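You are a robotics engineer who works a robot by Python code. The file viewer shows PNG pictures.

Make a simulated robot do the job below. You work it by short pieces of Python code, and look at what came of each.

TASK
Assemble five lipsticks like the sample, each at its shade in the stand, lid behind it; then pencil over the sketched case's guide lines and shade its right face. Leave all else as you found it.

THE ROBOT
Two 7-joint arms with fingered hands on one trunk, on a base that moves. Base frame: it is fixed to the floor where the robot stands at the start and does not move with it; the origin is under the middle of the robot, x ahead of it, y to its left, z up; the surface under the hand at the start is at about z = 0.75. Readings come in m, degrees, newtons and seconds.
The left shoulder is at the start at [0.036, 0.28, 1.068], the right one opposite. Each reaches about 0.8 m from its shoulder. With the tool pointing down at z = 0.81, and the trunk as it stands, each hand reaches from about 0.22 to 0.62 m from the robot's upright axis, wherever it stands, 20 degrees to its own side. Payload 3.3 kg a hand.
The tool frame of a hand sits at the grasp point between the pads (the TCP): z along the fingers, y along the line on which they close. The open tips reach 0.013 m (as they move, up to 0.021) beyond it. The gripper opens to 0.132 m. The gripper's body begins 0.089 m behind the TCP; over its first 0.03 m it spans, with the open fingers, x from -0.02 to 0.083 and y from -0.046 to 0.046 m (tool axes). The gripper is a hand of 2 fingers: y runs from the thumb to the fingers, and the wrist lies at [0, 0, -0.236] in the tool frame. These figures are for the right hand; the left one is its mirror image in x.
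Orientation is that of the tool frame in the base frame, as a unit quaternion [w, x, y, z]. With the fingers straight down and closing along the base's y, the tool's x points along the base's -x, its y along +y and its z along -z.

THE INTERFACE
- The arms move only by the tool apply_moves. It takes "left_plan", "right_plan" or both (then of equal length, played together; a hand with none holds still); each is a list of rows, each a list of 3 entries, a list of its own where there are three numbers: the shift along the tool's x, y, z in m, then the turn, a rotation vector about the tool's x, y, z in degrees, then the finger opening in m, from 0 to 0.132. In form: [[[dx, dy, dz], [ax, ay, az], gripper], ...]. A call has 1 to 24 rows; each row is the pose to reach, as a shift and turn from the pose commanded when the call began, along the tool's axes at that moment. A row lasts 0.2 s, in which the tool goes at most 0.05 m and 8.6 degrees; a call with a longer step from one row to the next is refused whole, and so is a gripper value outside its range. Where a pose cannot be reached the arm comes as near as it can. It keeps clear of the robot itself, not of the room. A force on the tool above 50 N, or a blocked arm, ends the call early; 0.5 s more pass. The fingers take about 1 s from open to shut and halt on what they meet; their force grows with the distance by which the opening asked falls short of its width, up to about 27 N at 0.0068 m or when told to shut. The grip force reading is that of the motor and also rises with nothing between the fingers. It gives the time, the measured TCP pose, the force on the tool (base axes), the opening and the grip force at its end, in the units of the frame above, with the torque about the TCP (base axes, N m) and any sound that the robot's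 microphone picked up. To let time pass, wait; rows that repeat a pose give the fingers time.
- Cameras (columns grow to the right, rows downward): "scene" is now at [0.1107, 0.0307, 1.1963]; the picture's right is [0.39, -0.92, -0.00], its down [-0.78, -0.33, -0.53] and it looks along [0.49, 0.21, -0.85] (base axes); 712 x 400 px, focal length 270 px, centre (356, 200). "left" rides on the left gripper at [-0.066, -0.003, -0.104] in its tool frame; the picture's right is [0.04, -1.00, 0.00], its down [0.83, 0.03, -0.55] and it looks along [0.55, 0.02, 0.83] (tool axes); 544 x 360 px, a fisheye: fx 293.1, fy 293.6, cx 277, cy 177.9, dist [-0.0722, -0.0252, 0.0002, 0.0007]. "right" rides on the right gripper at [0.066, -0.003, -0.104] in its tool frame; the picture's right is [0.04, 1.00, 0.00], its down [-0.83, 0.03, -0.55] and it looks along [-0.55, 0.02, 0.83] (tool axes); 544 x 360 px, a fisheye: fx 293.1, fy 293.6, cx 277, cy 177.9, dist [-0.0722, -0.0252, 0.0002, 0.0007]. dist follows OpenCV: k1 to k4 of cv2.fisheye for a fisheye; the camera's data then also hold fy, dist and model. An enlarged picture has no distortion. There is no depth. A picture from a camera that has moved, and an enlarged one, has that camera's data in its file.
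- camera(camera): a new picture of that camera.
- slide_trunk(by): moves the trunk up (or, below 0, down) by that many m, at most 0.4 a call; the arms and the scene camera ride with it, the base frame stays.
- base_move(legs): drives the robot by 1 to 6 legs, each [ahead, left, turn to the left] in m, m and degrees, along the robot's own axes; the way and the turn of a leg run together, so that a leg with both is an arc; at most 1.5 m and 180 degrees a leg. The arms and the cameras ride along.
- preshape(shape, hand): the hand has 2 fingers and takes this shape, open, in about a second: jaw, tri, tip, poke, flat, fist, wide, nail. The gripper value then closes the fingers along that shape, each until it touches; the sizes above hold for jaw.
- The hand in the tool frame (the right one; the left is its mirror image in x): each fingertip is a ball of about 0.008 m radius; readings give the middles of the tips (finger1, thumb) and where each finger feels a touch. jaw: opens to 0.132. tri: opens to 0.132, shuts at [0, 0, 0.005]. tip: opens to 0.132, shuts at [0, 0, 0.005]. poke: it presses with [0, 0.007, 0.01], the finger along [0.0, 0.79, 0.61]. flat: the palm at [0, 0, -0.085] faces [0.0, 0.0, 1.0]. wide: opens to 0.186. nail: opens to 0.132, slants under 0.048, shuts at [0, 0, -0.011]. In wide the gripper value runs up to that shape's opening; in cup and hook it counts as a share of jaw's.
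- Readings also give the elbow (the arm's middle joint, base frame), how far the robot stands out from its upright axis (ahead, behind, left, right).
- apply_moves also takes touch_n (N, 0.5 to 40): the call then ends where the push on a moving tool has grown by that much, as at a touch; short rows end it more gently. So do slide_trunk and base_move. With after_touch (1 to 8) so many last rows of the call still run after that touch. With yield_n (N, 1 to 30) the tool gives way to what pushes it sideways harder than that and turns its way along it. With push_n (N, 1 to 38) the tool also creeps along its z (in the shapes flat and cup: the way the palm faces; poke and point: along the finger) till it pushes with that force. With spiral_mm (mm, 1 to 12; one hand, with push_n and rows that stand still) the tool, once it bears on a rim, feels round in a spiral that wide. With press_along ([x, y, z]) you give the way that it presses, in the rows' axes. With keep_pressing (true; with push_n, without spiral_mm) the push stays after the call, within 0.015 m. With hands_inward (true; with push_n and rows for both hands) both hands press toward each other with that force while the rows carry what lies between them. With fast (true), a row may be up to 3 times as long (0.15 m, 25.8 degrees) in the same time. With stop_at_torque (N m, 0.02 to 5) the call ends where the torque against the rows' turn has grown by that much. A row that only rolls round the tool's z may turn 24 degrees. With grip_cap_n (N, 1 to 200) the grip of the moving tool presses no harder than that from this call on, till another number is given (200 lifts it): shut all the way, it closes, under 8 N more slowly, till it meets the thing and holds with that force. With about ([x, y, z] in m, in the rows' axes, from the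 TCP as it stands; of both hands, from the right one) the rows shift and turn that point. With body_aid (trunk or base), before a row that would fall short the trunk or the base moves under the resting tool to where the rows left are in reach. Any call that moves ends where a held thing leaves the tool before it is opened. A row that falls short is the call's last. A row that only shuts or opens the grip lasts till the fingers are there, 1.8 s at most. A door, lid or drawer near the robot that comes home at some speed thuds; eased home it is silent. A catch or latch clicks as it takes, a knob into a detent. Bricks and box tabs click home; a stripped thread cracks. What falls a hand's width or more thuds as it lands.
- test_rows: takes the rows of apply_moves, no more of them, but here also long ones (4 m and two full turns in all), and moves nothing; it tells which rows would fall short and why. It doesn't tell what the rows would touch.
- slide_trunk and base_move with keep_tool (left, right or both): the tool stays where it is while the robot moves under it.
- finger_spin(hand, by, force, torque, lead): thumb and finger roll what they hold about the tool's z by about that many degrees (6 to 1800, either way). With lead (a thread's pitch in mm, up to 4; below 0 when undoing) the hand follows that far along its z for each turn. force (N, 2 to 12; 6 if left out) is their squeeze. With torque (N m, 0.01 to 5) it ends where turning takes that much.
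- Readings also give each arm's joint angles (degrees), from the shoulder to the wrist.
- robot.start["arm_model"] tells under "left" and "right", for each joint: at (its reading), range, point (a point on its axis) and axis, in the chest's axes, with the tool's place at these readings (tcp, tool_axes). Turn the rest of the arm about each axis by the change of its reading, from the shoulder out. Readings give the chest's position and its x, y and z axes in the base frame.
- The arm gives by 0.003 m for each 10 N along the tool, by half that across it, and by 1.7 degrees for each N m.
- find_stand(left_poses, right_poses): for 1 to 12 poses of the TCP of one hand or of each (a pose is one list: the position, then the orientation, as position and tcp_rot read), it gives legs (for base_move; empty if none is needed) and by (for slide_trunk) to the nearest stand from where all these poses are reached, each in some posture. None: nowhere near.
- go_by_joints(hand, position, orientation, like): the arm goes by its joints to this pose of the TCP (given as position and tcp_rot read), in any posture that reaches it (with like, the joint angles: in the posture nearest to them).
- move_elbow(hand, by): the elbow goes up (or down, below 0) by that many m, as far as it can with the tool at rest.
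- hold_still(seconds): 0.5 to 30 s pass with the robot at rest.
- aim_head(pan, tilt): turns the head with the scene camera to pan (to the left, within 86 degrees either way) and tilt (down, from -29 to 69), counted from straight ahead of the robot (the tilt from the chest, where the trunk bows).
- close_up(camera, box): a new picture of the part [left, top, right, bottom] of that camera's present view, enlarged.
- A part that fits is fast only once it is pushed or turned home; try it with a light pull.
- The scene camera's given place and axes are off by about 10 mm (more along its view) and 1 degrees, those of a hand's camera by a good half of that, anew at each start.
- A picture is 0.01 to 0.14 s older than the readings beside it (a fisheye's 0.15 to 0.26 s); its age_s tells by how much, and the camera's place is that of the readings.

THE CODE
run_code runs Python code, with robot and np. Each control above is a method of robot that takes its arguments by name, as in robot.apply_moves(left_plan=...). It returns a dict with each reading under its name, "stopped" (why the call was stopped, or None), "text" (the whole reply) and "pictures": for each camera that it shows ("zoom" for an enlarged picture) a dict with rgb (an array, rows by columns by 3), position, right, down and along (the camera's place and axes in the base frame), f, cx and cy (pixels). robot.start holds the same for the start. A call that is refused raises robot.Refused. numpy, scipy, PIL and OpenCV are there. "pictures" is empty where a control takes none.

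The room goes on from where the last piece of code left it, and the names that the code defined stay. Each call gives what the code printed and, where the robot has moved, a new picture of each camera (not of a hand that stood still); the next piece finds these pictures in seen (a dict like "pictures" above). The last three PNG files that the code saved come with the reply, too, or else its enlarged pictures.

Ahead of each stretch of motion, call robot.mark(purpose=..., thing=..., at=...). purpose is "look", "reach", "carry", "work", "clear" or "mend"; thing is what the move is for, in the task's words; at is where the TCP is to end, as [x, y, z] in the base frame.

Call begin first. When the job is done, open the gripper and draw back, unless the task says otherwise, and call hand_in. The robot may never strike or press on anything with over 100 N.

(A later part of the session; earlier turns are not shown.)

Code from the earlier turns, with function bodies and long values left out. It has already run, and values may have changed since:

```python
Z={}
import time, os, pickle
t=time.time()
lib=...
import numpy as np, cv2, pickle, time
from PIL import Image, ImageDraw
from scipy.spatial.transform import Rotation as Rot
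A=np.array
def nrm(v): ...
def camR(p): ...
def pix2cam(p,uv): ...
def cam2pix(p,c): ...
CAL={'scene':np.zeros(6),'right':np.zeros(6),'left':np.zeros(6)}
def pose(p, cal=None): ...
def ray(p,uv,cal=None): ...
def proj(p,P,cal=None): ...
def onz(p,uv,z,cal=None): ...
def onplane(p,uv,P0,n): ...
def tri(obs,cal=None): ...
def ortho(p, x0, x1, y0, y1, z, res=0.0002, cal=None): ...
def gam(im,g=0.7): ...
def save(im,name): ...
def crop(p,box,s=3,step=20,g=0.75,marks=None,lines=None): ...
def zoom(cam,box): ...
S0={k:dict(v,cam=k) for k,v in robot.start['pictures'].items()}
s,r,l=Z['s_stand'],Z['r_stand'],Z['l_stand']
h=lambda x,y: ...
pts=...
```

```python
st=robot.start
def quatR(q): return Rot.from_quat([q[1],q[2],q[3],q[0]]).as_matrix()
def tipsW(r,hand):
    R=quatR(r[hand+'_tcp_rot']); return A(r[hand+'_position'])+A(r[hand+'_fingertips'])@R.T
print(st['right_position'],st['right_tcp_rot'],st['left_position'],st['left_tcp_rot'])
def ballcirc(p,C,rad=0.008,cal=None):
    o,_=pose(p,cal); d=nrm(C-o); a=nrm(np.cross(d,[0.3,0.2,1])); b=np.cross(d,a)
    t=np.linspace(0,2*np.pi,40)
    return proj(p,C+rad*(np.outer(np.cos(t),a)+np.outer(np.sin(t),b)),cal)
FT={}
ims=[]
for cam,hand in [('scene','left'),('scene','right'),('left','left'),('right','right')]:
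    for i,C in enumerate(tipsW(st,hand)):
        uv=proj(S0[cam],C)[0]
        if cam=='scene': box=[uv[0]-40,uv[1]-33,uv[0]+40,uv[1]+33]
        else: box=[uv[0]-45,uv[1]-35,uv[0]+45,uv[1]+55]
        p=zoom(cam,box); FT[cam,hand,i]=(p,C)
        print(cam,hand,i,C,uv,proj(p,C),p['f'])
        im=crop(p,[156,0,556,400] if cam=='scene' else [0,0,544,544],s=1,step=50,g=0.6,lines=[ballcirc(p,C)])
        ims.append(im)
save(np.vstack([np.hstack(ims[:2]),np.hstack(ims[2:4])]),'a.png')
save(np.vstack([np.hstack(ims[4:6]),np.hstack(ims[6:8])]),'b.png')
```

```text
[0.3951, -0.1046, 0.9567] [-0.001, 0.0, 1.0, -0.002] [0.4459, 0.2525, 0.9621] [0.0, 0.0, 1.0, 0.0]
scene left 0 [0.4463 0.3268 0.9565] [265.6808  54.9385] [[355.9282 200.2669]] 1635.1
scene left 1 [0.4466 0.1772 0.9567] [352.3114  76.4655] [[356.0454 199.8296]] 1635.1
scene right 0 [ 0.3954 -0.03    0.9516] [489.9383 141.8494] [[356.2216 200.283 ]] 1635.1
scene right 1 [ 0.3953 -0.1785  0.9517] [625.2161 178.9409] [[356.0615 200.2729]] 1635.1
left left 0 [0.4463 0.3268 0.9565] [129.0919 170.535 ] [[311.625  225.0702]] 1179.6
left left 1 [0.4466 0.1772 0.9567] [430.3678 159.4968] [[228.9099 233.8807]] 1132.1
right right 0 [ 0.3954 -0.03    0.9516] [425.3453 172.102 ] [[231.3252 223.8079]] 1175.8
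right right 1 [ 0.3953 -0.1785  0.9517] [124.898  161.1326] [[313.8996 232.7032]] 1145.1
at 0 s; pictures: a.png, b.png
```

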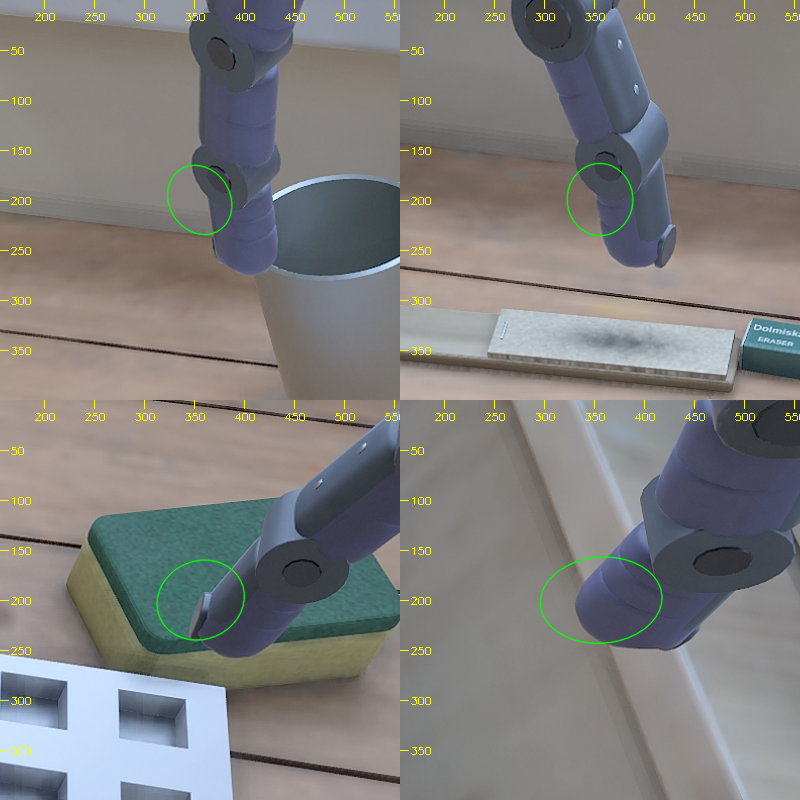

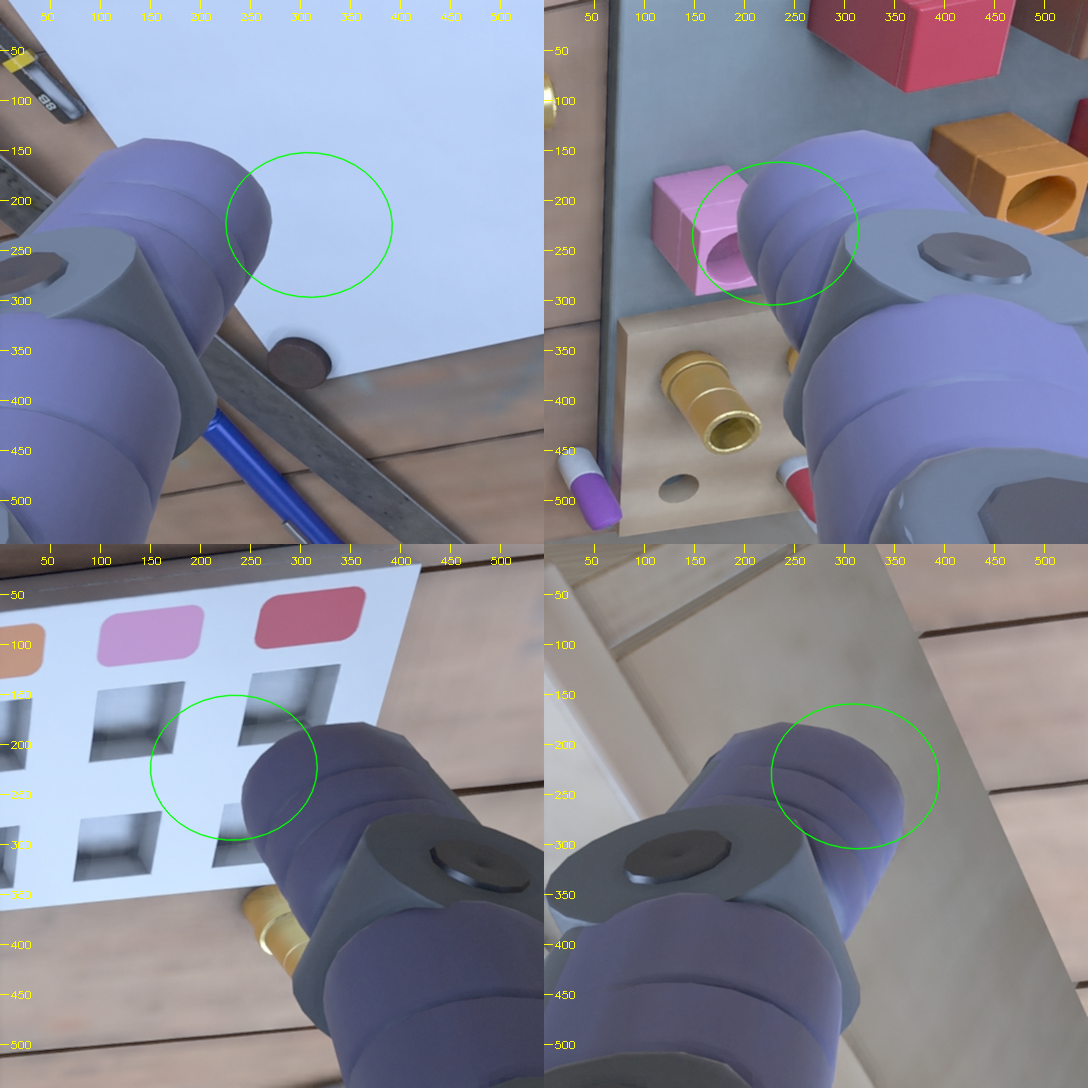

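```python
lib2 = r'''
from scipy.ndimage import map_coordinates, gaussian_filter
def Rz(a): 
    c,s=np.cos(a),np.sin(a); return A([[c,-s,0],[s,c,0],[0,0,1]])
def smooth(p,sg=0.8):
    k='sm%g'%sg
    if k not in p: p[k]=np.stack([gaussian_filter((p['rgb'][:,:,i]/255.0).astype(np.float32)**0.8,sg) for i in range(3)],0)
    return p[k]
def findedge(p,uv,n,rng,pol=0,thr=0.012,sg=0.8):
    sm=smooth(p,sg); H,W=sm.shape[1:]
    ts=np.arange(-rng-1,rng+1.01,0.25); tg=np.stack([-n[:,1],n[:,0]],1)
    prof=0
    for k in (-1.5,0,1.5):
        q=uv[:,None,:]+ts[None,:,None]*n[:,None,:]+k*tg[:,None,:]
        prof=prof+np.stack([map_coordinates(sm[i],[q[...,1]-0.5,q[...,0]-0.5],order=1,mode='nearest') for i in range(3)],-1)/3
    g=(prof[:,8:]-prof[:,:-8])/2; t=ts[4:-4]
    m=np.linalg.norm(g,axis=2)/np.sqrt(3) if pol==0 else pol*g.mean(2)
    mw=m*(1-0.3*(t/rng)**2)[None]
    i=mw.argmax(1); N=np.arange(len(uv)); pk=m[N,i]
    w=np.maximum(m-0.6*pk[:,None],0)*(np.abs(t[None]-t[i][:,None])<=2.5)
    tt=(w*t[None]).sum(1)/np.maximum(w.sum(1),1e-9)
    ok=(pk>thr)&(i>0)&(i<len(t)-1)&(uv[:,0]>rng+2)&(uv[:,0]<W-rng-2)&(uv[:,1]>rng+2)&(uv[:,1]<H-rng-2)
    return uv+tt[:,None]*n,ok
def segs(V,n=6,m=0.12,close=True):
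    V=A(V); a=V if close else V[:-1]; b=np.roll(V,-1,0) if close else V[1:]
    t=np.linspace(m,1-m,n)
    P=(a[:,None]+(b-a)[:,None]*t[None,:,None]).reshape(-1,3)
    T=np.repeat((b-a)/np.linalg.norm(b-a,axis=1,keepdims=True),n,0)
    return P,T
def rect(c,yaw,sx,sy):
    return A(c)+A([[sx,sy,0],[-sx,sy,0],[-sx,-sy,0],[sx,-sy,0]])/2@Rz(yaw).T
def circ(c,r,n=24,ax=None,a0=0,a1=2*np.pi):
    t=np.linspace(a0,a1,n,endpoint=False)
    if ax is None: e1,e2=A([1.,0,0]),A([0,1.,0])
    else:
        ax=nrm(ax); e1=nrm(np.cross(ax,[0.13,0.97,0.21])); e2=np.cross(ax,e1)
    return A(c)+r*(np.outer(np.cos(t),e1)+np.outer(np.sin(t),e2)), -np.outer(np.sin(t),e1)+np.outer(np.cos(t),e2)
def cat(L): return np.vstack([a for a,b in L]),np.vstack([b for a,b in L])
def ballsil(p,C,rad,a0,a1,n=20,cal=None):
    # silhouette arc; angles in the picture (0 = right, 90 = down)
    o,R=pose(p,cal); d=nrm(C-o); e1=nrm(R[:,0]-d*(R[:,0]@d)); e2=np.cross(d,e1)
    t=np.radians(np.linspace(a0,a1,n))
    return C+rad*(np.outer(np.cos(t),e1)+np.outer(np.sin(t),e2)), -np.outer(np.sin(t),e1)+np.outer(np.cos(t),e2)
class Edge:
    def __init__(s,p,fn,pol=0,sig=1.0,thr=0.012,name='',mask=None,sg=0.8):
        s.p,s.fn,s.pol,s.sig,s.thr,s.name,s.mask,s.sg=p,fn,pol,sig,thr,name,mask,sg
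    def measure(s,X,rng):
        P,T=s.fn(X); uv=proj(s.p,P,X); t=proj(s.p,P+T*1e-4,X)-uv; t/=np.linalg.norm(t,axis=1,keepdims=True)
        s.n=np.stack([-t[:,1],t[:,0]],1)
        s.obs,s.ok=findedge(s.p,uv,s.n,rng,s.pol,s.thr,s.sg)
        if s.mask is not None: s.ok&=s.mask(uv)
    def res(s,X):
        P,T=s.fn(X); return ((proj(s.p,P[s.ok],X)-s.obs[s.ok])*s.n[s.ok]).sum(1)/s.sig
class Pt:
    def __init__(s,p,fn,uv,sig=1.0,name=''):
        s.p,s.fn,s.obs,s.sig,s.name=p,fn,np.atleast_2d(A(uv,float)),sig,name; s.ok=np.ones(len(s.obs),bool)
    def measure(s,X,rng): pass
    def res(s,X): return (proj(s.p,s.fn(X),X)-s.obs).ravel()/s.sig
class Track(dict):
    def __init__(s,d): dict.__init__(s,d); s.used=set()
    def __getitem__(s,k): s.used.add(k); return dict.__getitem__(s,k)
def solve(X,free,obs,prior={},rngs=(None,),it=6,c=2.0,verbose=False):
    off={}; n=0
    for k in free: X[k]=np.array(X[k],float); off[k]=n; n+=X[k].size
    for rng in rngs:
        if rng is not None:
            for o in obs: o.measure(X,rng)
        deps=[]
        for o in obs:
            t=Track(X); o.res(t); deps.append([k for k in free if k in t.used])
        for i in range(it):
            H=np.eye(n)*1e-2; g=np.zeros(n)
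            for o,dp in zip(obs,deps):
                r=o.res(X)
                if len(r)==0 or not dp: continue
                idx=[];J=[]
                for k in dp:
                    for j in range(X[k].size):
                        X[k][j]+=1e-6; J.append((o.res(X)-r)/1e-6); X[k][j]-=1e-6; idx.append(off[k]+j)
                J=A(J).T; w=1/(1+(r/c)**2)
                H[np.ix_(idx,idx)]+=J.T@(J*w[:,None]); g[idx]+=J.T@(w*r)
            for k,(m,sg) in prior.items():
                if k in off:
                    idx=np.arange(off[k],off[k]+X[k].size); sg=np.broadcast_to(sg,X[k].shape)
                    H[idx,idx]+=1/sg**2; g[idx]+=(X[k]-m)/sg**2
            d=-np.linalg.solve(H,g)
            for k in free: X[k]+=d[off[k]:off[k]+X[k].size]
            if np.abs(d).max()<2e-6: break
    C=np.sqrt(np.diag(np.linalg.inv(H)))
    if verbose:
        for o in obs:
            r=o.res(X)*o.sig
            if len(r): print('  ',o.name,o.p['cam'],len(r),'med px %.2f'%np.median(np.abs(r)))
    return {k:C[off[k]:off[k]+X[k].size] for k in free}
def overlay(p,obs,X,s=2,box=None,g=0.75):
    H,W=p['rgb'].shape[:2]; box=box or [0,0,W,H]
    im=crop(p,box,s=s,step=50,g=g)
    q=lambda m:(int(round(((m[0]-box[0])*s-0.5)*16)),int(round(((m[1]-box[1])*s-0.5)*16)))
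    for o in obs:
        if o.p is p:
            P=o.fn(X); P=P[0] if isinstance(P,tuple) else P
            for m in proj(p,P,X):
                if np.abs(m).max()<5e3: cv2.circle(im,q(m),20,(0,255,0),-1,cv2.LINE_AA,4)
            if hasattr(o,'obs'):
                for m in o.obs[o.ok]: cv2.circle(im,q(m),12,(255,0,0),-1,cv2.LINE_AA,4)
    return im
'''
open('lib2.py','w').write(lib2); exec(lib2)
X={'scene':np.zeros(6),'right':np.zeros(6),'left':np.zeros(6)}
CAL=X
# stand: centre of the socket grid x,y, top z, yaw ; pitch x, pitch y, socket ; outer back, front, half length
X['stand']=A([0.513,0.015,0.77,0.18]); X['sdim']=A([0.04,0.04,0.0225,0.04,0.062,0.105])
def socket(X,row,col):
    s=X['stand']; d=X['sdim']
    return s[:3]+Rz(s[3])@A([(row-0.5)*d[0],(2-col)*d[1],0])
def standouter(X):
    s=X['stand']; d=X['sdim']
    return s[:3]+A([[d[3],d[5],0],[-d[4],d[5],0],[-d[4],-d[5],0],[d[3],-d[5],0]])@Rz(s[3]).T  # BL FL FR BR
def sockrect(X,row,col): return rect(socket(X,row,col),X['stand'][3],X['sdim'][2],X['sdim'][2])
obs0=[]
for k,i in [('BL',0),('FL',1),('FR',2),('BR',3)]:
    for p,uv in pts[k]: obs0.append(Pt(p,lambda X,i=i:standouter(X)[i],uv,1.0,k))
for k,i in [('h3BL',0),('h3FL',1),('h3FR',2),('h3BR',3)]:
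    for p,uv in pts[k]: obs0.append(Pt(p,lambda X,i=i:sockrect(X,0,2)[i],uv,1.0,k))
obs0.append(Pt(s,lambda X:sockrect(X,1,0)[0],h(241,184)));obs0.append(Pt(s,lambda X:sockrect(X,0,4)[2],h(1300,632)))
for k in ['redlidBL','redlidBR','orlid','FLb']:
    X[k]=tri(pts[k])[0]
    for p,uv in pts[k]: obs0.append(Pt(p,lambda X,k=k:X[k],uv,1.0,k))
ftc={('scene','left',0):(403,243),('scene','left',1):(388,235),('scene','right',0):(391,220),('scene','right',1):(388,205),
('left','left',0):(185,212),('left','left',1):(282,203),('right','right',0):(328,251),('right','right',1):(276,254)}
obsF=[Pt(FT[k][0],lambda X,k=k:FT[k][1],uv,4.0 if k[0]=='scene' else 8.0,str(k)) for k,uv in ftc.items()]
PR={'scene':(0,A([.01,.01,.015,.02,.02,.02])),'right':(0,A([.006,.006,.01,.012,.012,.012])),'left':(0,A([.006,.006,.01,.012,.012,.012]))}
sd=solve(X,list(X.keys()),obs0+obsF,PR,it=10,c=1e3); sd=solve(X,list(X.keys()),obs0+obsF,PR,it=20,c=3,verbose=True)
for k in X: print(k,X[k],sd[k])
```

```text
BL scene 2 med px 0.26
   BL left 2 med px 0.35
   FL scene 2 med px 0.49
   FL left 2 med px 0.14
   FL right 2 med px 0.10
   FR scene 2 med px 0.43
   FR left 2 med px 0.29
   FR right 2 med px 0.53
   BR scene 2 med px 0.34
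   BR left 2 med px 0.27
   BR right 2 med px 0.67
   h3BL scene 2 med px 0.18
   h3BL left 2 med px 0.49
   h3BL right 2 med px 0.31
   h3FL scene 2 med px 0.18
   h3FL left 2 med px 0.19
   h3FL right 2 med px 0.37
   h3FR scene 2 med px 0.08
   h3FR left 2 med px 0.32
   h3FR right 2 med px 0.25
   h3BR scene 2 med px 0.15
   h3BR left 2 med px 0.61
   h3BR right 2 med px 0.18
    scene 2 med px 0.22
    scene 2 med px 0.34
   redlidBL scene 2 med px 0.17
   redlidBL right 2 med px 0.23
   redlidBR scene 2 med px 0.19
   redlidBR right 2 med px 0.26
   orlid scene 2 med px 7.18
   orlid right 2 med px 1.36
   orlid left 2 med px 3.84
   FLb scene 2 med px 0.11
   FLb left 2 med px 0.17
   FLb right 2 med px 0.15
   ('scene', 'left', 0) scene 2 med px 2.30
   ('scene', 'left', 1) scene 2 med px 2.78
   ('scene', 'right', 0) scene 2 med px 1.59
   ('scene', 'right', 1) scene 2 med px 2.15
   ('left', 'left', 0) left 2 med px 2.54
   ('left', 'left', 1) left 2 med px 3.48
   ('right', 'right', 0) right 2 med px 2.96
   ('right', 'right', 1) right 2 med px 4.11
scene [-0.0075  0.     -0.006   0.0129 -0.0076  0.0091] [0.0018 0.002  0.001  0.0045 0.0033 0.0027]
right [-0.0023 -0.0025  0.0122  0.0071 -0.0039 -0.0007] [0.001  0.0009 0.0008 0.0049 0.0044 0.0027]
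left [ 0.0055  0.0018  0.0157  0.0042 -0.0108  0.0016] [0.0008 0.0008 0.0008 0.0055 0.0034 0.0033]
stand [0.5139 0.0163 0.7704 0.1713] [0.0013 0.0005 0.0015 0.003 ]
sdim [0.042  0.0399 0.0224 0.0407 0.0589 0.1046] [0.0006 0.0002 0.0002 0.0004 0.0004 0.0004]
redlidBL [0.4093 0.0652 0.8042] [0.0009 0.0005 0.0013]
redlidBR [0.413  0.0452 0.8039] [0.0009 0.0005 0.0013]
orlid [ 0.4468 -0.063   0.8116] [0.0012 0.0006 0.0015]
FLb [0.4377 0.1093 0.7511] [0.0012 0.0006 0.0017]
at 0 s; pictures: none, as the robot has not moved
```

```python
def standE(X): return cat([segs(sockrect(X,r,c),4,0.15) for r in (0,1) for c in range(5)]+[segs(standouter(X),16,0.04)])
X['ftr']=A([0.008])
arcs={('scene','left',0):(-10,140),('scene','left',1):(70,170),('scene','right',0):(30,120),('scene','right',1):(95,220),
('left','left',0):(-100,30),('left','left',1):(150,280),('right','right',0):(150,280),('right','right',1):(-100,30)}
obsF=[Edge(FT[k][0],lambda X,k=k:ballsil(FT[k][0],FT[k][1],X['ftr'][0],*arcs[k],n=12,cal=X),sig=2.0 if k[0]=='scene' else 4.0,name=str(k),thr=0.006) for k in arcs]
obsS=[Edge(p,standE,sig=0.5,name='stand') for p in (s,r,l)]
obsP=[o for o in obs0 if o.name in('redlidBL','redlidBR','FLb')]
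PR['ftr']=(0.008,0.0005)
free=['scene','right','left','stand','sdim','redlidBL','redlidBR','FLb','ftr']
for o in obsF: o.measure(X,12)
for o in obsS: o.measure(X,3)
sd=solve(X,free,obsF+obsS+obsP,PR)
for o in obsF: o.measure(X,8)
for o in obsS: o.measure(X,2)
sd=solve(X,free,obsF+obsS+obsP,PR,verbose=True)
for k in free: print(k,X[k],sd[k])
ims=[overlay(FT[k][0],obsF,X,s=1,box=[156,0,556,400] if k[0]=='scene' else None,g=0.6) for k in arcs]
save(np.vstack([np.hstack(ims[:2]),np.hstack(ims[2:4])]),'a.png')
save(np.vstack([np.hstack(ims[4:6]),np.hstack(ims[6:8])]),'b.png')
save(overlay(s,obsS,X),'c.png')
```

```text
('scene', 'left', 0) scene 12 med px 0.54
   ('scene', 'left', 1) scene 12 med px 0.78
   ('scene', 'right', 0) scene 12 med px 0.58
   ('scene', 'right', 1) scene 12 med px 0.34
   ('left', 'left', 0) left 12 med px 1.54
   ('left', 'left', 1) left 12 med px 1.16
   ('right', 'right', 0) right 12 med px 1.71
   ('right', 'right', 1) right 12 med px 1.37
   stand scene 223 med px 0.18
   stand right 204 med px 0.08
   stand left 224 med px 0.20
   redlidBL scene 2 med px 0.06
   redlidBL right 2 med px 0.08
   redlidBR scene 2 med px 0.30
   redlidBR right 2 med px 0.40
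   FLb scene 2 med px 0.10
   FLb left 2 med px 0.31
   FLb right 2 med px 0.05
scene [-0.009  -0.0002 -0.0045  0.0109 -0.006   0.0104] [0.0005 0.0004 0.0003 0.0009 0.0008 0.0006]
right [-0.0028 -0.0035  0.0144  0.0083 -0.0009  0.0002] [0.0002 0.0002 0.0003 0.001  0.001  0.0006]
left [ 0.0053 -0.0006  0.0178 -0.0004 -0.0083  0.0027] [0.0002 0.0002 0.0003 0.0014 0.0008 0.0007]
stand [0.5134 0.0165 0.7685 0.1705] [0.0003 0.0001 0.0004 0.0007]
sdim [0.0419 0.0399 0.0226 0.0409 0.0587 0.1047] [0.0001 0.     0.     0.0001 0.0001 0.0001]
redlidBL [0.4094 0.0657 0.802 ] [0.0004 0.0003 0.0006]
redlidBR [0.4131 0.0457 0.8016] [0.0004 0.0003 0.0007]
FLb [0.4374 0.1096 0.7495] [0.0005 0.0003 0.0007]
ftr [0.0087] [0.0001]
at 0 s; pictures: a.png, b.png, c.png
```

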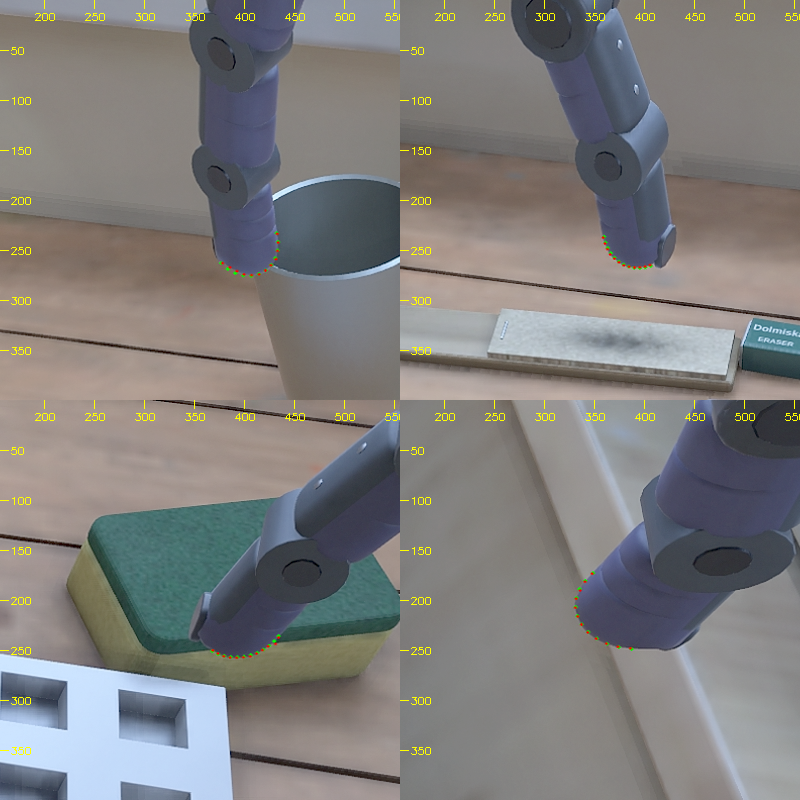

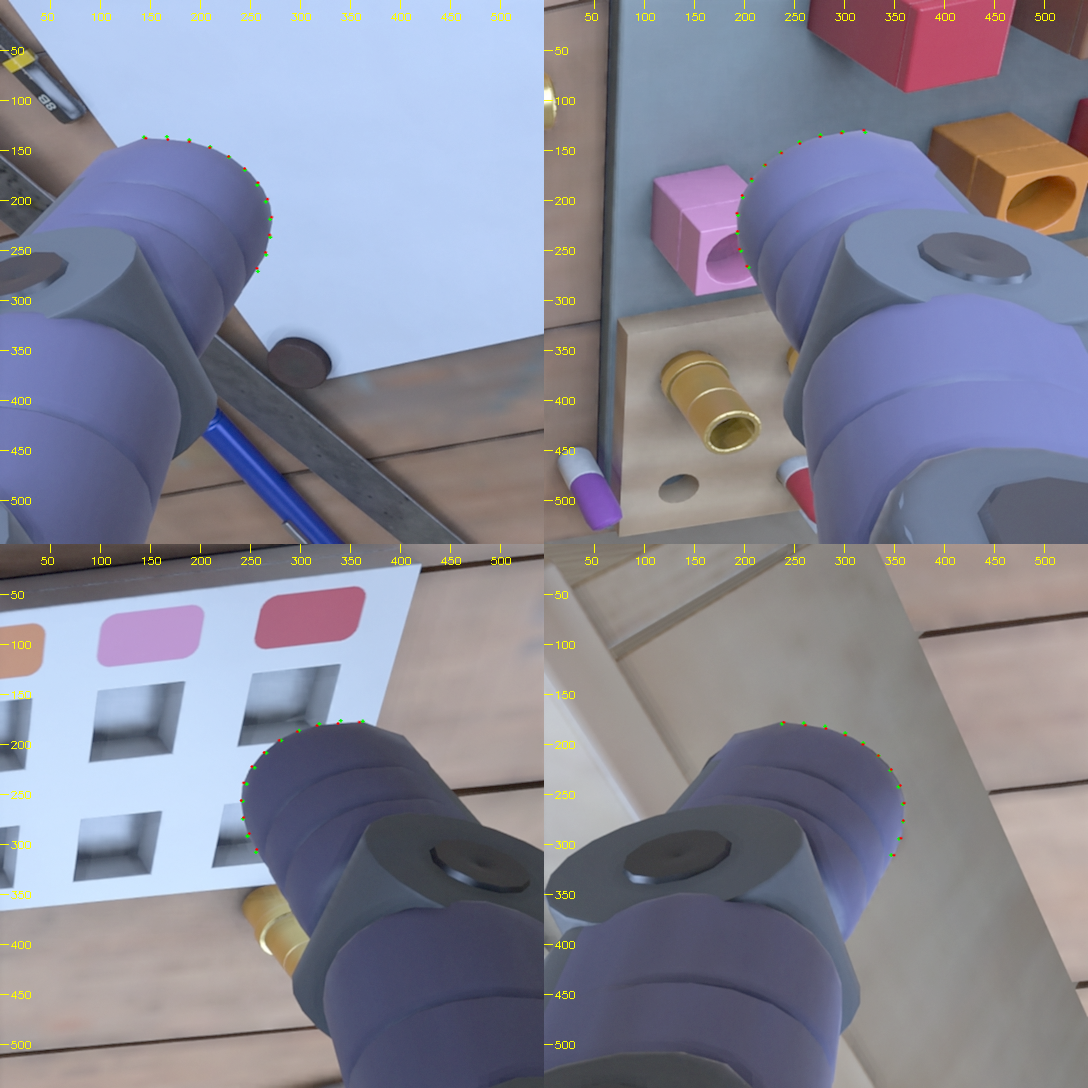

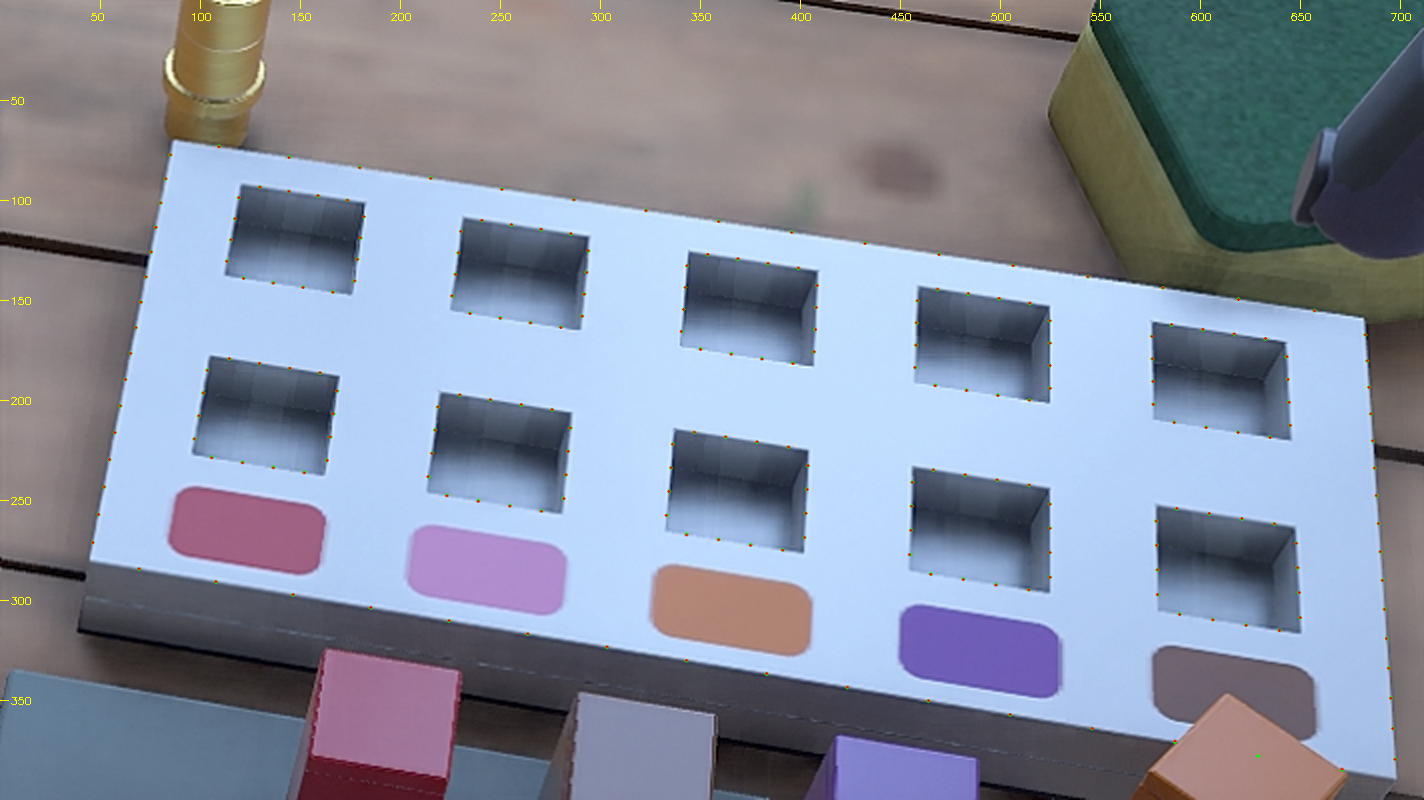

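```python
Z['s_cases']=zoom('scene',[374,182,492,248])
Z['r_cases']=zoom('right',[300,20,475,125])
Z['s_rack']=zoom('scene',[345,235,463,301])
for k in ['s_cases','r_cases','s_rack']:
    save(crop(Z[k],[0,0,712,544],s=2,step=50,g=0.6),k+'.png')
```

```text
at 0 s; pictures: s_cases.png, r_cases.png, s_rack.png
```

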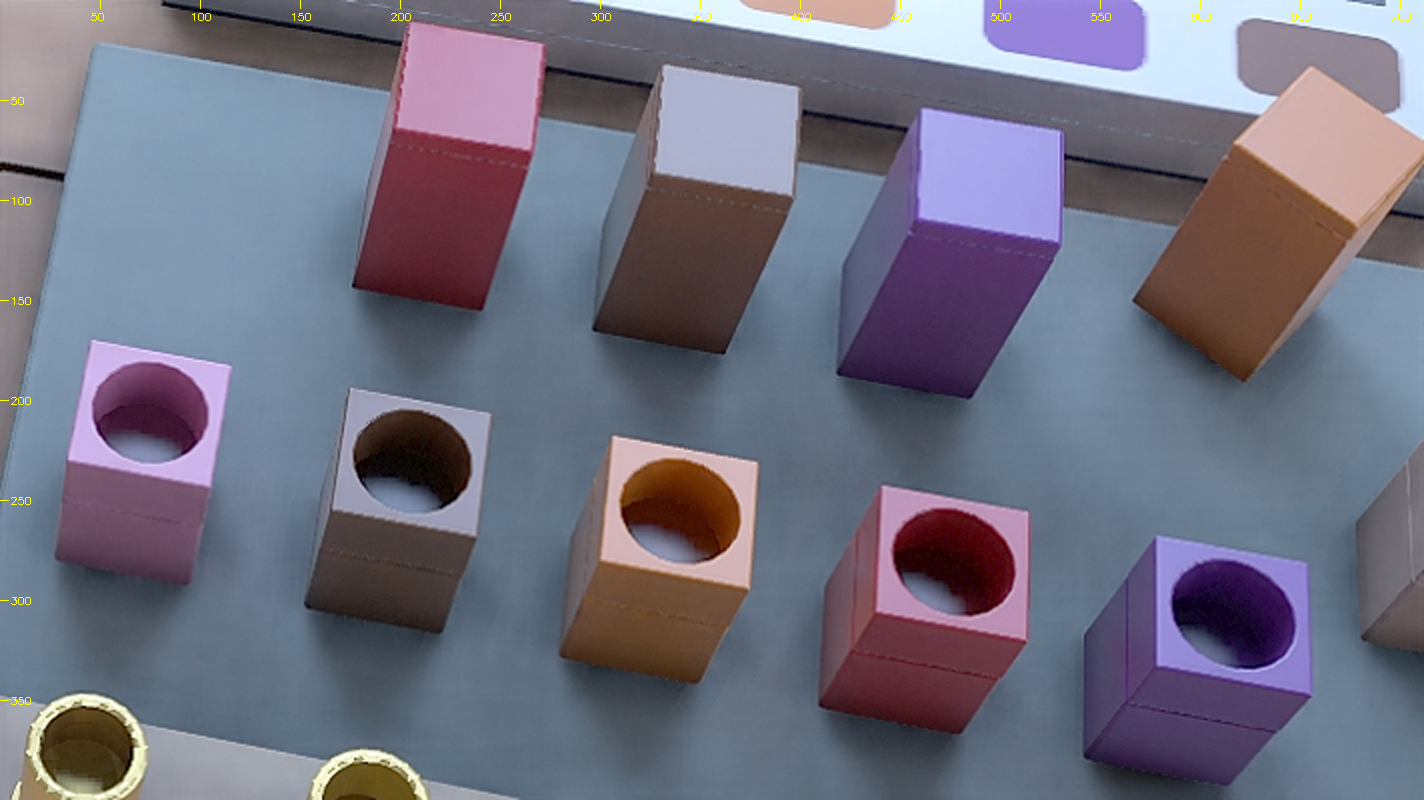

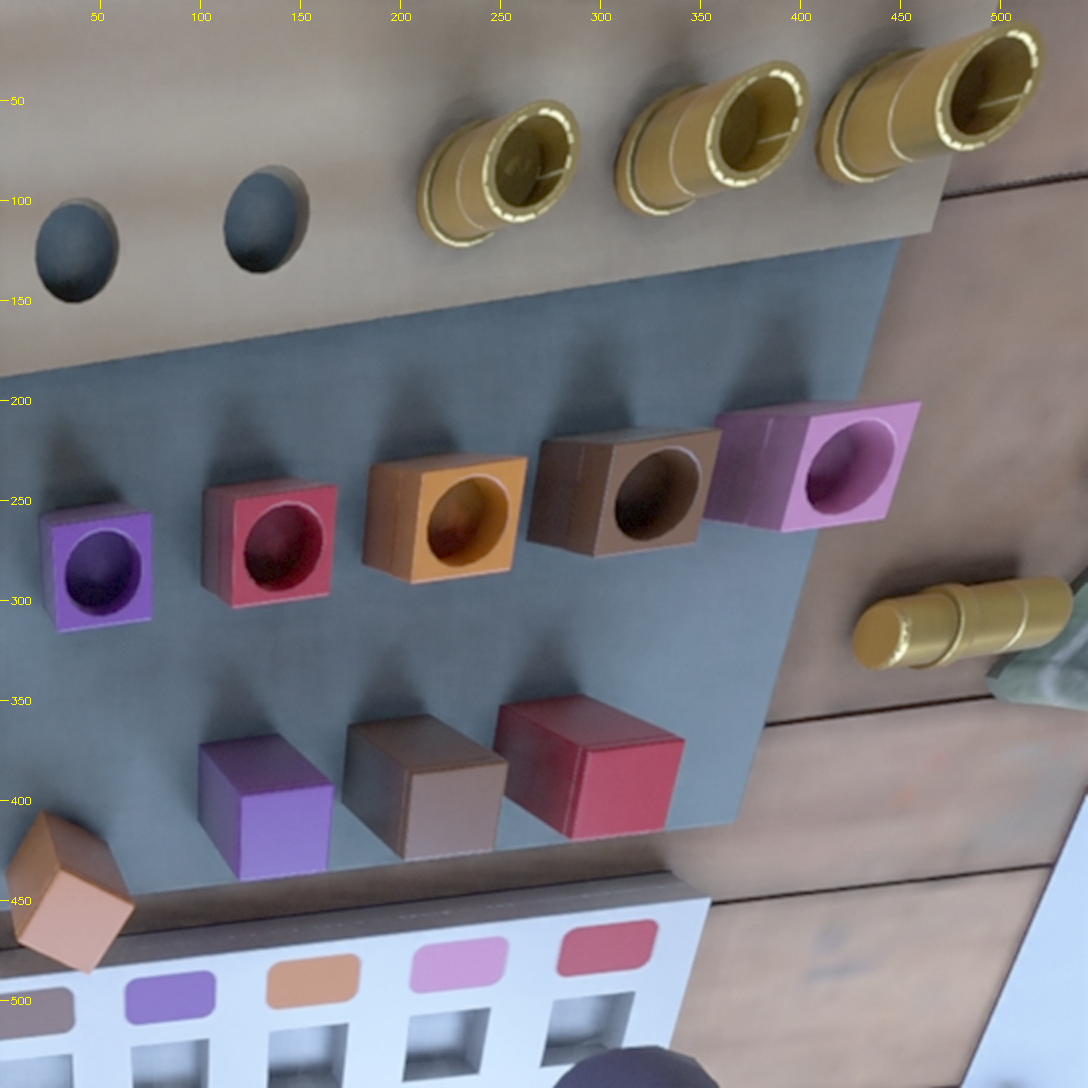

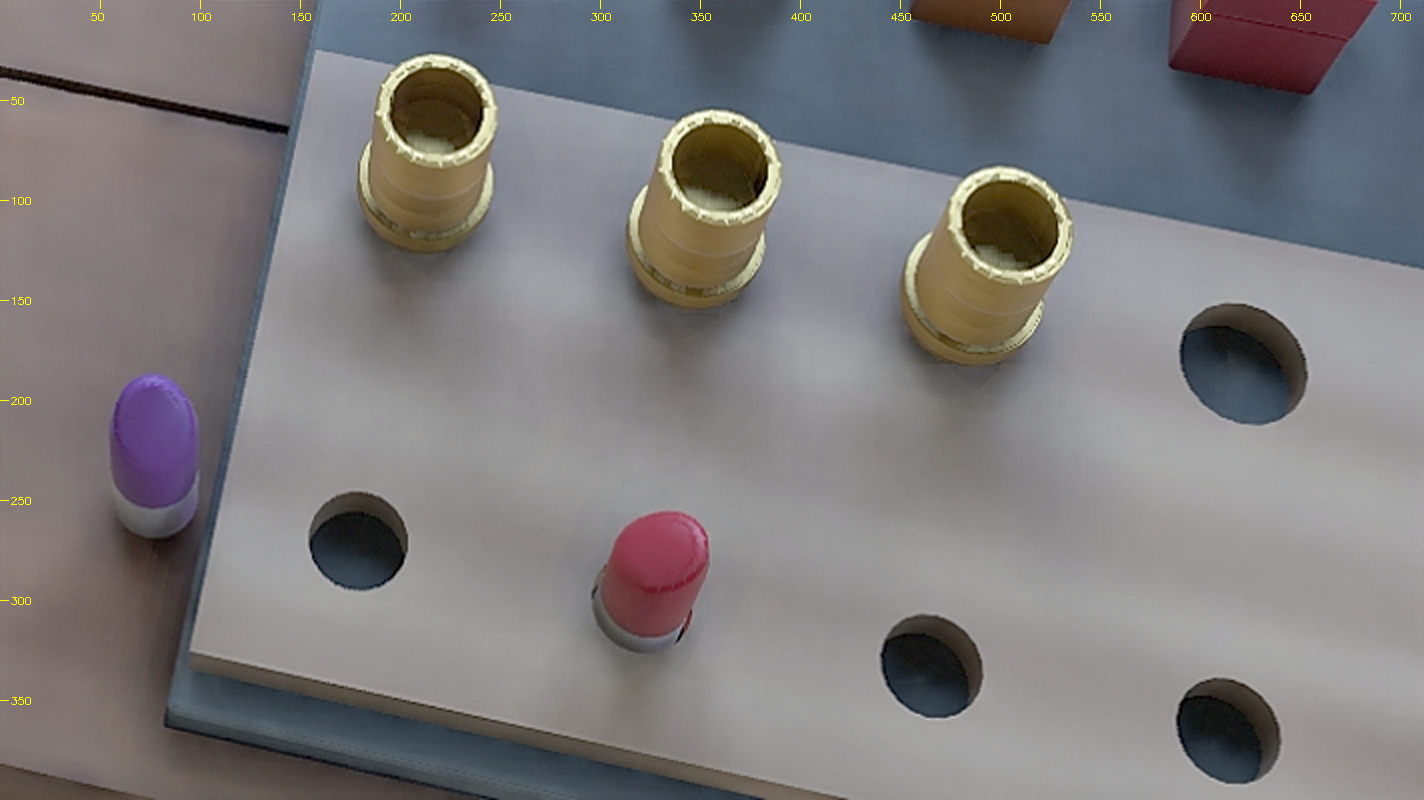

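```python
sc,rc,sr=Z['s_cases'],Z['r_cases'],Z['s_rack']
cs={'pink':((150,413),(851,466)),'brown':((413,461),(657,493)),'orange':((681,511),(469,521)),'red':((954,562),(284,546)),'purple':((1234,614),(103,571))}
for k,(a,b) in cs.items():
    P,e=tri([(sc,h(*a)),(rc,h(*b))]); print('case',k,P,e); X['case_'+k]=A([P[0],P[1],0.17])
ls={'red':((468,87),(627,790)),'brown':((727,130),(453,811)),'purple':((989,175),(286,832)),'orange':((1332,145),(77,920))}
for k,(a,b) in ls.items():
    P,e=tri([(sc,h(*a)),(rc,h(*b))]); print('lid',k,P,e); X['lid_'+k]=A([P[0],P[1],0.17 if k!='orange' else -0.35])
for i,(a,b) in enumerate([((436,110),(990,88)),((719,167),(758,124)),((1010,225),(531,162))]):
    P,e=tri([(sr,h(*a)),(rc,h(*b))]); print('sleeve',i,P,e); X['slv%d'%i]=P[:2].copy()
print('hole',tri([(sr,h(1243,364)),(rc,h(267,219))]))
print('matcorner',tri([(sc,h(93,43)),(rc,h(736,822))]))
print('rackcorner',tri([(sr,h(315,49)),(rc,h(933,231))]))
print('casebottom',tri([(sc,h(191,584)),(rc,h(717,415))]), 'lidbottom',tri([(sc,h(483,310)),(rc,h(502,704))]))
print('orange lid',onz(sc,[h(1312,67),h(1236,145),h(1354,226)],0.802))
```

```text
case pink [0.3377 0.0815 0.789 ] [0.02, 0.02]
case brown [0.3441 0.0441 0.7892] [0.12, 0.12]
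case orange [0.3505 0.0068 0.7894] [0.05, 0.05]
case red [ 0.3568 -0.0305  0.7895] [0.08, 0.08]
case purple [ 0.3631 -0.0679  0.7896] [0.16, 0.16]
lid red [0.4014 0.0543 0.8011] [0.13, 0.13]
lid brown [0.4078 0.0166 0.8013] [0.27, 0.27]
lid purple [ 0.4139 -0.0205  0.8018] [0.14, 0.14]
lid orange [ 0.4373 -0.0659  0.8024] [0.23, 0.23]
sleeve 0 [0.2821 0.0722 0.7955] [0.09, 0.09]
sleeve 1 [0.2883 0.0347 0.7957] [0.0, 0.0]
sleeve 2 [ 0.2948 -0.0027  0.7957] [0.03, 0.03]
hole (array([ 0.3009, -0.0401,  0.7662]), [0.0, 0.0])
matcorner (array([0.4209, 0.1171, 0.7555]), [0.15, 0.15])
rackcorner (array([0.2973, 0.0941, 0.7661]), [0.11, 0.11])
casebottom (array([0.3297, 0.0696, 0.7579]), [0.03, 0.03]) lidbottom (array([0.3926, 0.0421, 0.7583]), [0.12, 0.12])
orange lid [[ 0.4511 -0.0611  0.802 ]
 [ 0.4327 -0.0529  0.802 ]
 [ 0.4247 -0.0708  0.802 ]]
at 0 s; pictures: none, as the robot has not moved
```

```python
X['lid_orange'][2]=np.arctan2(-0.0611+0.0529,0.4511-0.4327)
# case: width, top z, bore radius ; lid: width, top z ; mat z
X['cdim']=A([0.0202,0.7893,0.008]); X['ldim']=A([0.0202,0.8015]); X['mat']=A([0.757]); X['vdim']=A([0.7956,0.0083])
def visible_box(p,c,yaw,w,z0,z1,X,n=6,top=True):
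    o,_=pose(p,X); T=rect([c[0],c[1],z1],yaw,w,w); B=rect([c[0],c[1],z0],yaw,w,w); L=[segs(T,n)] if top else []
    return L,T,B,o
def boxE(p,key,dim,bore=False,zb='mat'):
    c=X[key]; o,_=pose(p,X); T=rect([c[0],c[1],0],c[2],0.02,0.02)
    vis=[np.dot(((T[i]+T[(i+1)%4])/2-A([c[0],c[1],0]))[:2],(o-(T[i]+T[(i+1)%4])/2)[:2])>0.0002 for i in range(4)]
    def fn(X):
        c=X[key]; d=X[dim]; T=rect([c[0],c[1],d[1]],c[2],d[0],d[0]); B=T.copy(); B[:,2]=X[zb][0]
        L=[segs(T,6)]
        if bore: L.append(circ([c[0],c[1],d[1]],d[2],16))
        for i in range(4):
            if vis[i]: L.append(segs([B[i],B[(i+1)%4]],5,close=False))
            if vis[i]!=vis[i-1]: L.append(segs([B[i],T[i]],5,close=False))
        return cat(L)
    return Edge(p,fn,sig=0.6,name=key,thr=0.006)
obsC=[boxE(p,'case_'+k,'cdim',True) for k in cs for p in (sc,rc)]+[boxE(p,'lid_'+k,'ldim') for k in ls for p in (sc,rc)]
obsV=[Edge(p,lambda X,i=i:circ([*X['slv%d'%i],X['vdim'][0]],X['vdim'][1],24),sig=1.0,name='slv%d'%i) for i in range(3) for p in (sr,rc)]
PR['sdim']=(A([0.042,0.04,0.0226,0.041,0.059,0.105]),A([1e-4,3e-5,1,1,1,1e-4]))
free=['scene','right','left','stand','sdim','ftr','cdim','ldim','mat','vdim']+['case_'+k for k in cs]+['lid_'+k for k in ls]+['slv0','slv1','slv2']
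sd=solve(X,[f for f in free if f[:4] in('case','lid_','cdim','ldim','mat','vdim') or f[:3]=='slv'],obsC+obsV,PR,rngs=(3,2))
sd=solve(X,free,obsF+obsS+obsC+obsV,PR); sd=solve(X,free[7:],obsC+obsV,PR,rngs=(1.5,));sd=solve(X,free,obsF+obsS+obsC+obsV,PR)
for k in free: print(k,X[k],sd[k]*1000)
save(overlay(sc,obsC,X),'a.png'); save(overlay(rc,obsC+obsV,X),'b.png')
Z['s_sample']=zoom('scene',[445,188,563,254]); Z['s_bul']=zoom('scene',[435,268,553,334])
Z['r_sample']=zoom('right',[240,40,330,130]); Z['r_bul']=zoom('right',[190,-40,300,40]) if False else None
save(crop(Z['r_sample'],[0,0,544,544],s=2,step=50,g=0.6),'c.png')
```

```text
scene [-0.0091  0.0007 -0.0043  0.013  -0.0055  0.0097] [0.3551 0.2976 0.2477 0.6297 0.6365 0.5279]
right [-0.003  -0.0039  0.0145  0.0052 -0.0007 -0.0001] [0.1579 0.1607 0.2708 0.667  0.6511 0.5401]
left [ 0.0052 -0.0004  0.0178  0.0016 -0.008   0.0016] [0.1494 0.209  0.2881 1.1886 0.7217 0.6039]
stand [0.5141 0.0166 0.7684 0.1711] [0.1986 0.0977 0.2928 0.6307]
sdim [0.042  0.04   0.0226 0.041  0.0588 0.1048] [0.0403 0.0179 0.025  0.0505 0.0524 0.0479]
ftr [0.0087] [0.1158]
cdim [0.0205 0.7882 0.0083] [0.0232 0.2719 0.0172]
ldim [0.0204 0.8015] [0.0282 0.2692]
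mat [0.7564] [0.2846]
vdim [0.7953 0.008 ] [0.2886 0.0259]
case_pink [0.3386 0.0816 0.1641] [0.1596 0.1199 3.8985]
case_brown [0.345  0.0442 0.1692] [0.1581 0.1079 3.9119]
case_orange [0.3515 0.0069 0.1688] [0.1596 0.0986 3.9911]
case_red [ 0.3579 -0.0305  0.1681] [0.164  0.0934 4.2769]
case_purple [ 0.3644 -0.068   0.1694] [0.1711 0.0928 4.5557]
lid_red [0.4021 0.054  0.1862] [0.1692 0.0925 4.5299]
lid_brown [0.4085 0.0167 0.1877] [0.1698 0.0856 4.7677]
lid_purple [ 0.4149 -0.0207  0.1806] [0.1732 0.0832 4.9122]
lid_orange [ 0.439  -0.0663 -0.4329] [0.1868 0.0902 4.7273]
slv0 [0.2825 0.0717] [0.1623 0.1609]
slv1 [0.2888 0.0344] [0.1614 0.1471]
slv2 [ 0.2952 -0.0029] [0.1648 0.137 ]
at 0 s; pictures: a.png, b.png, c.png
```

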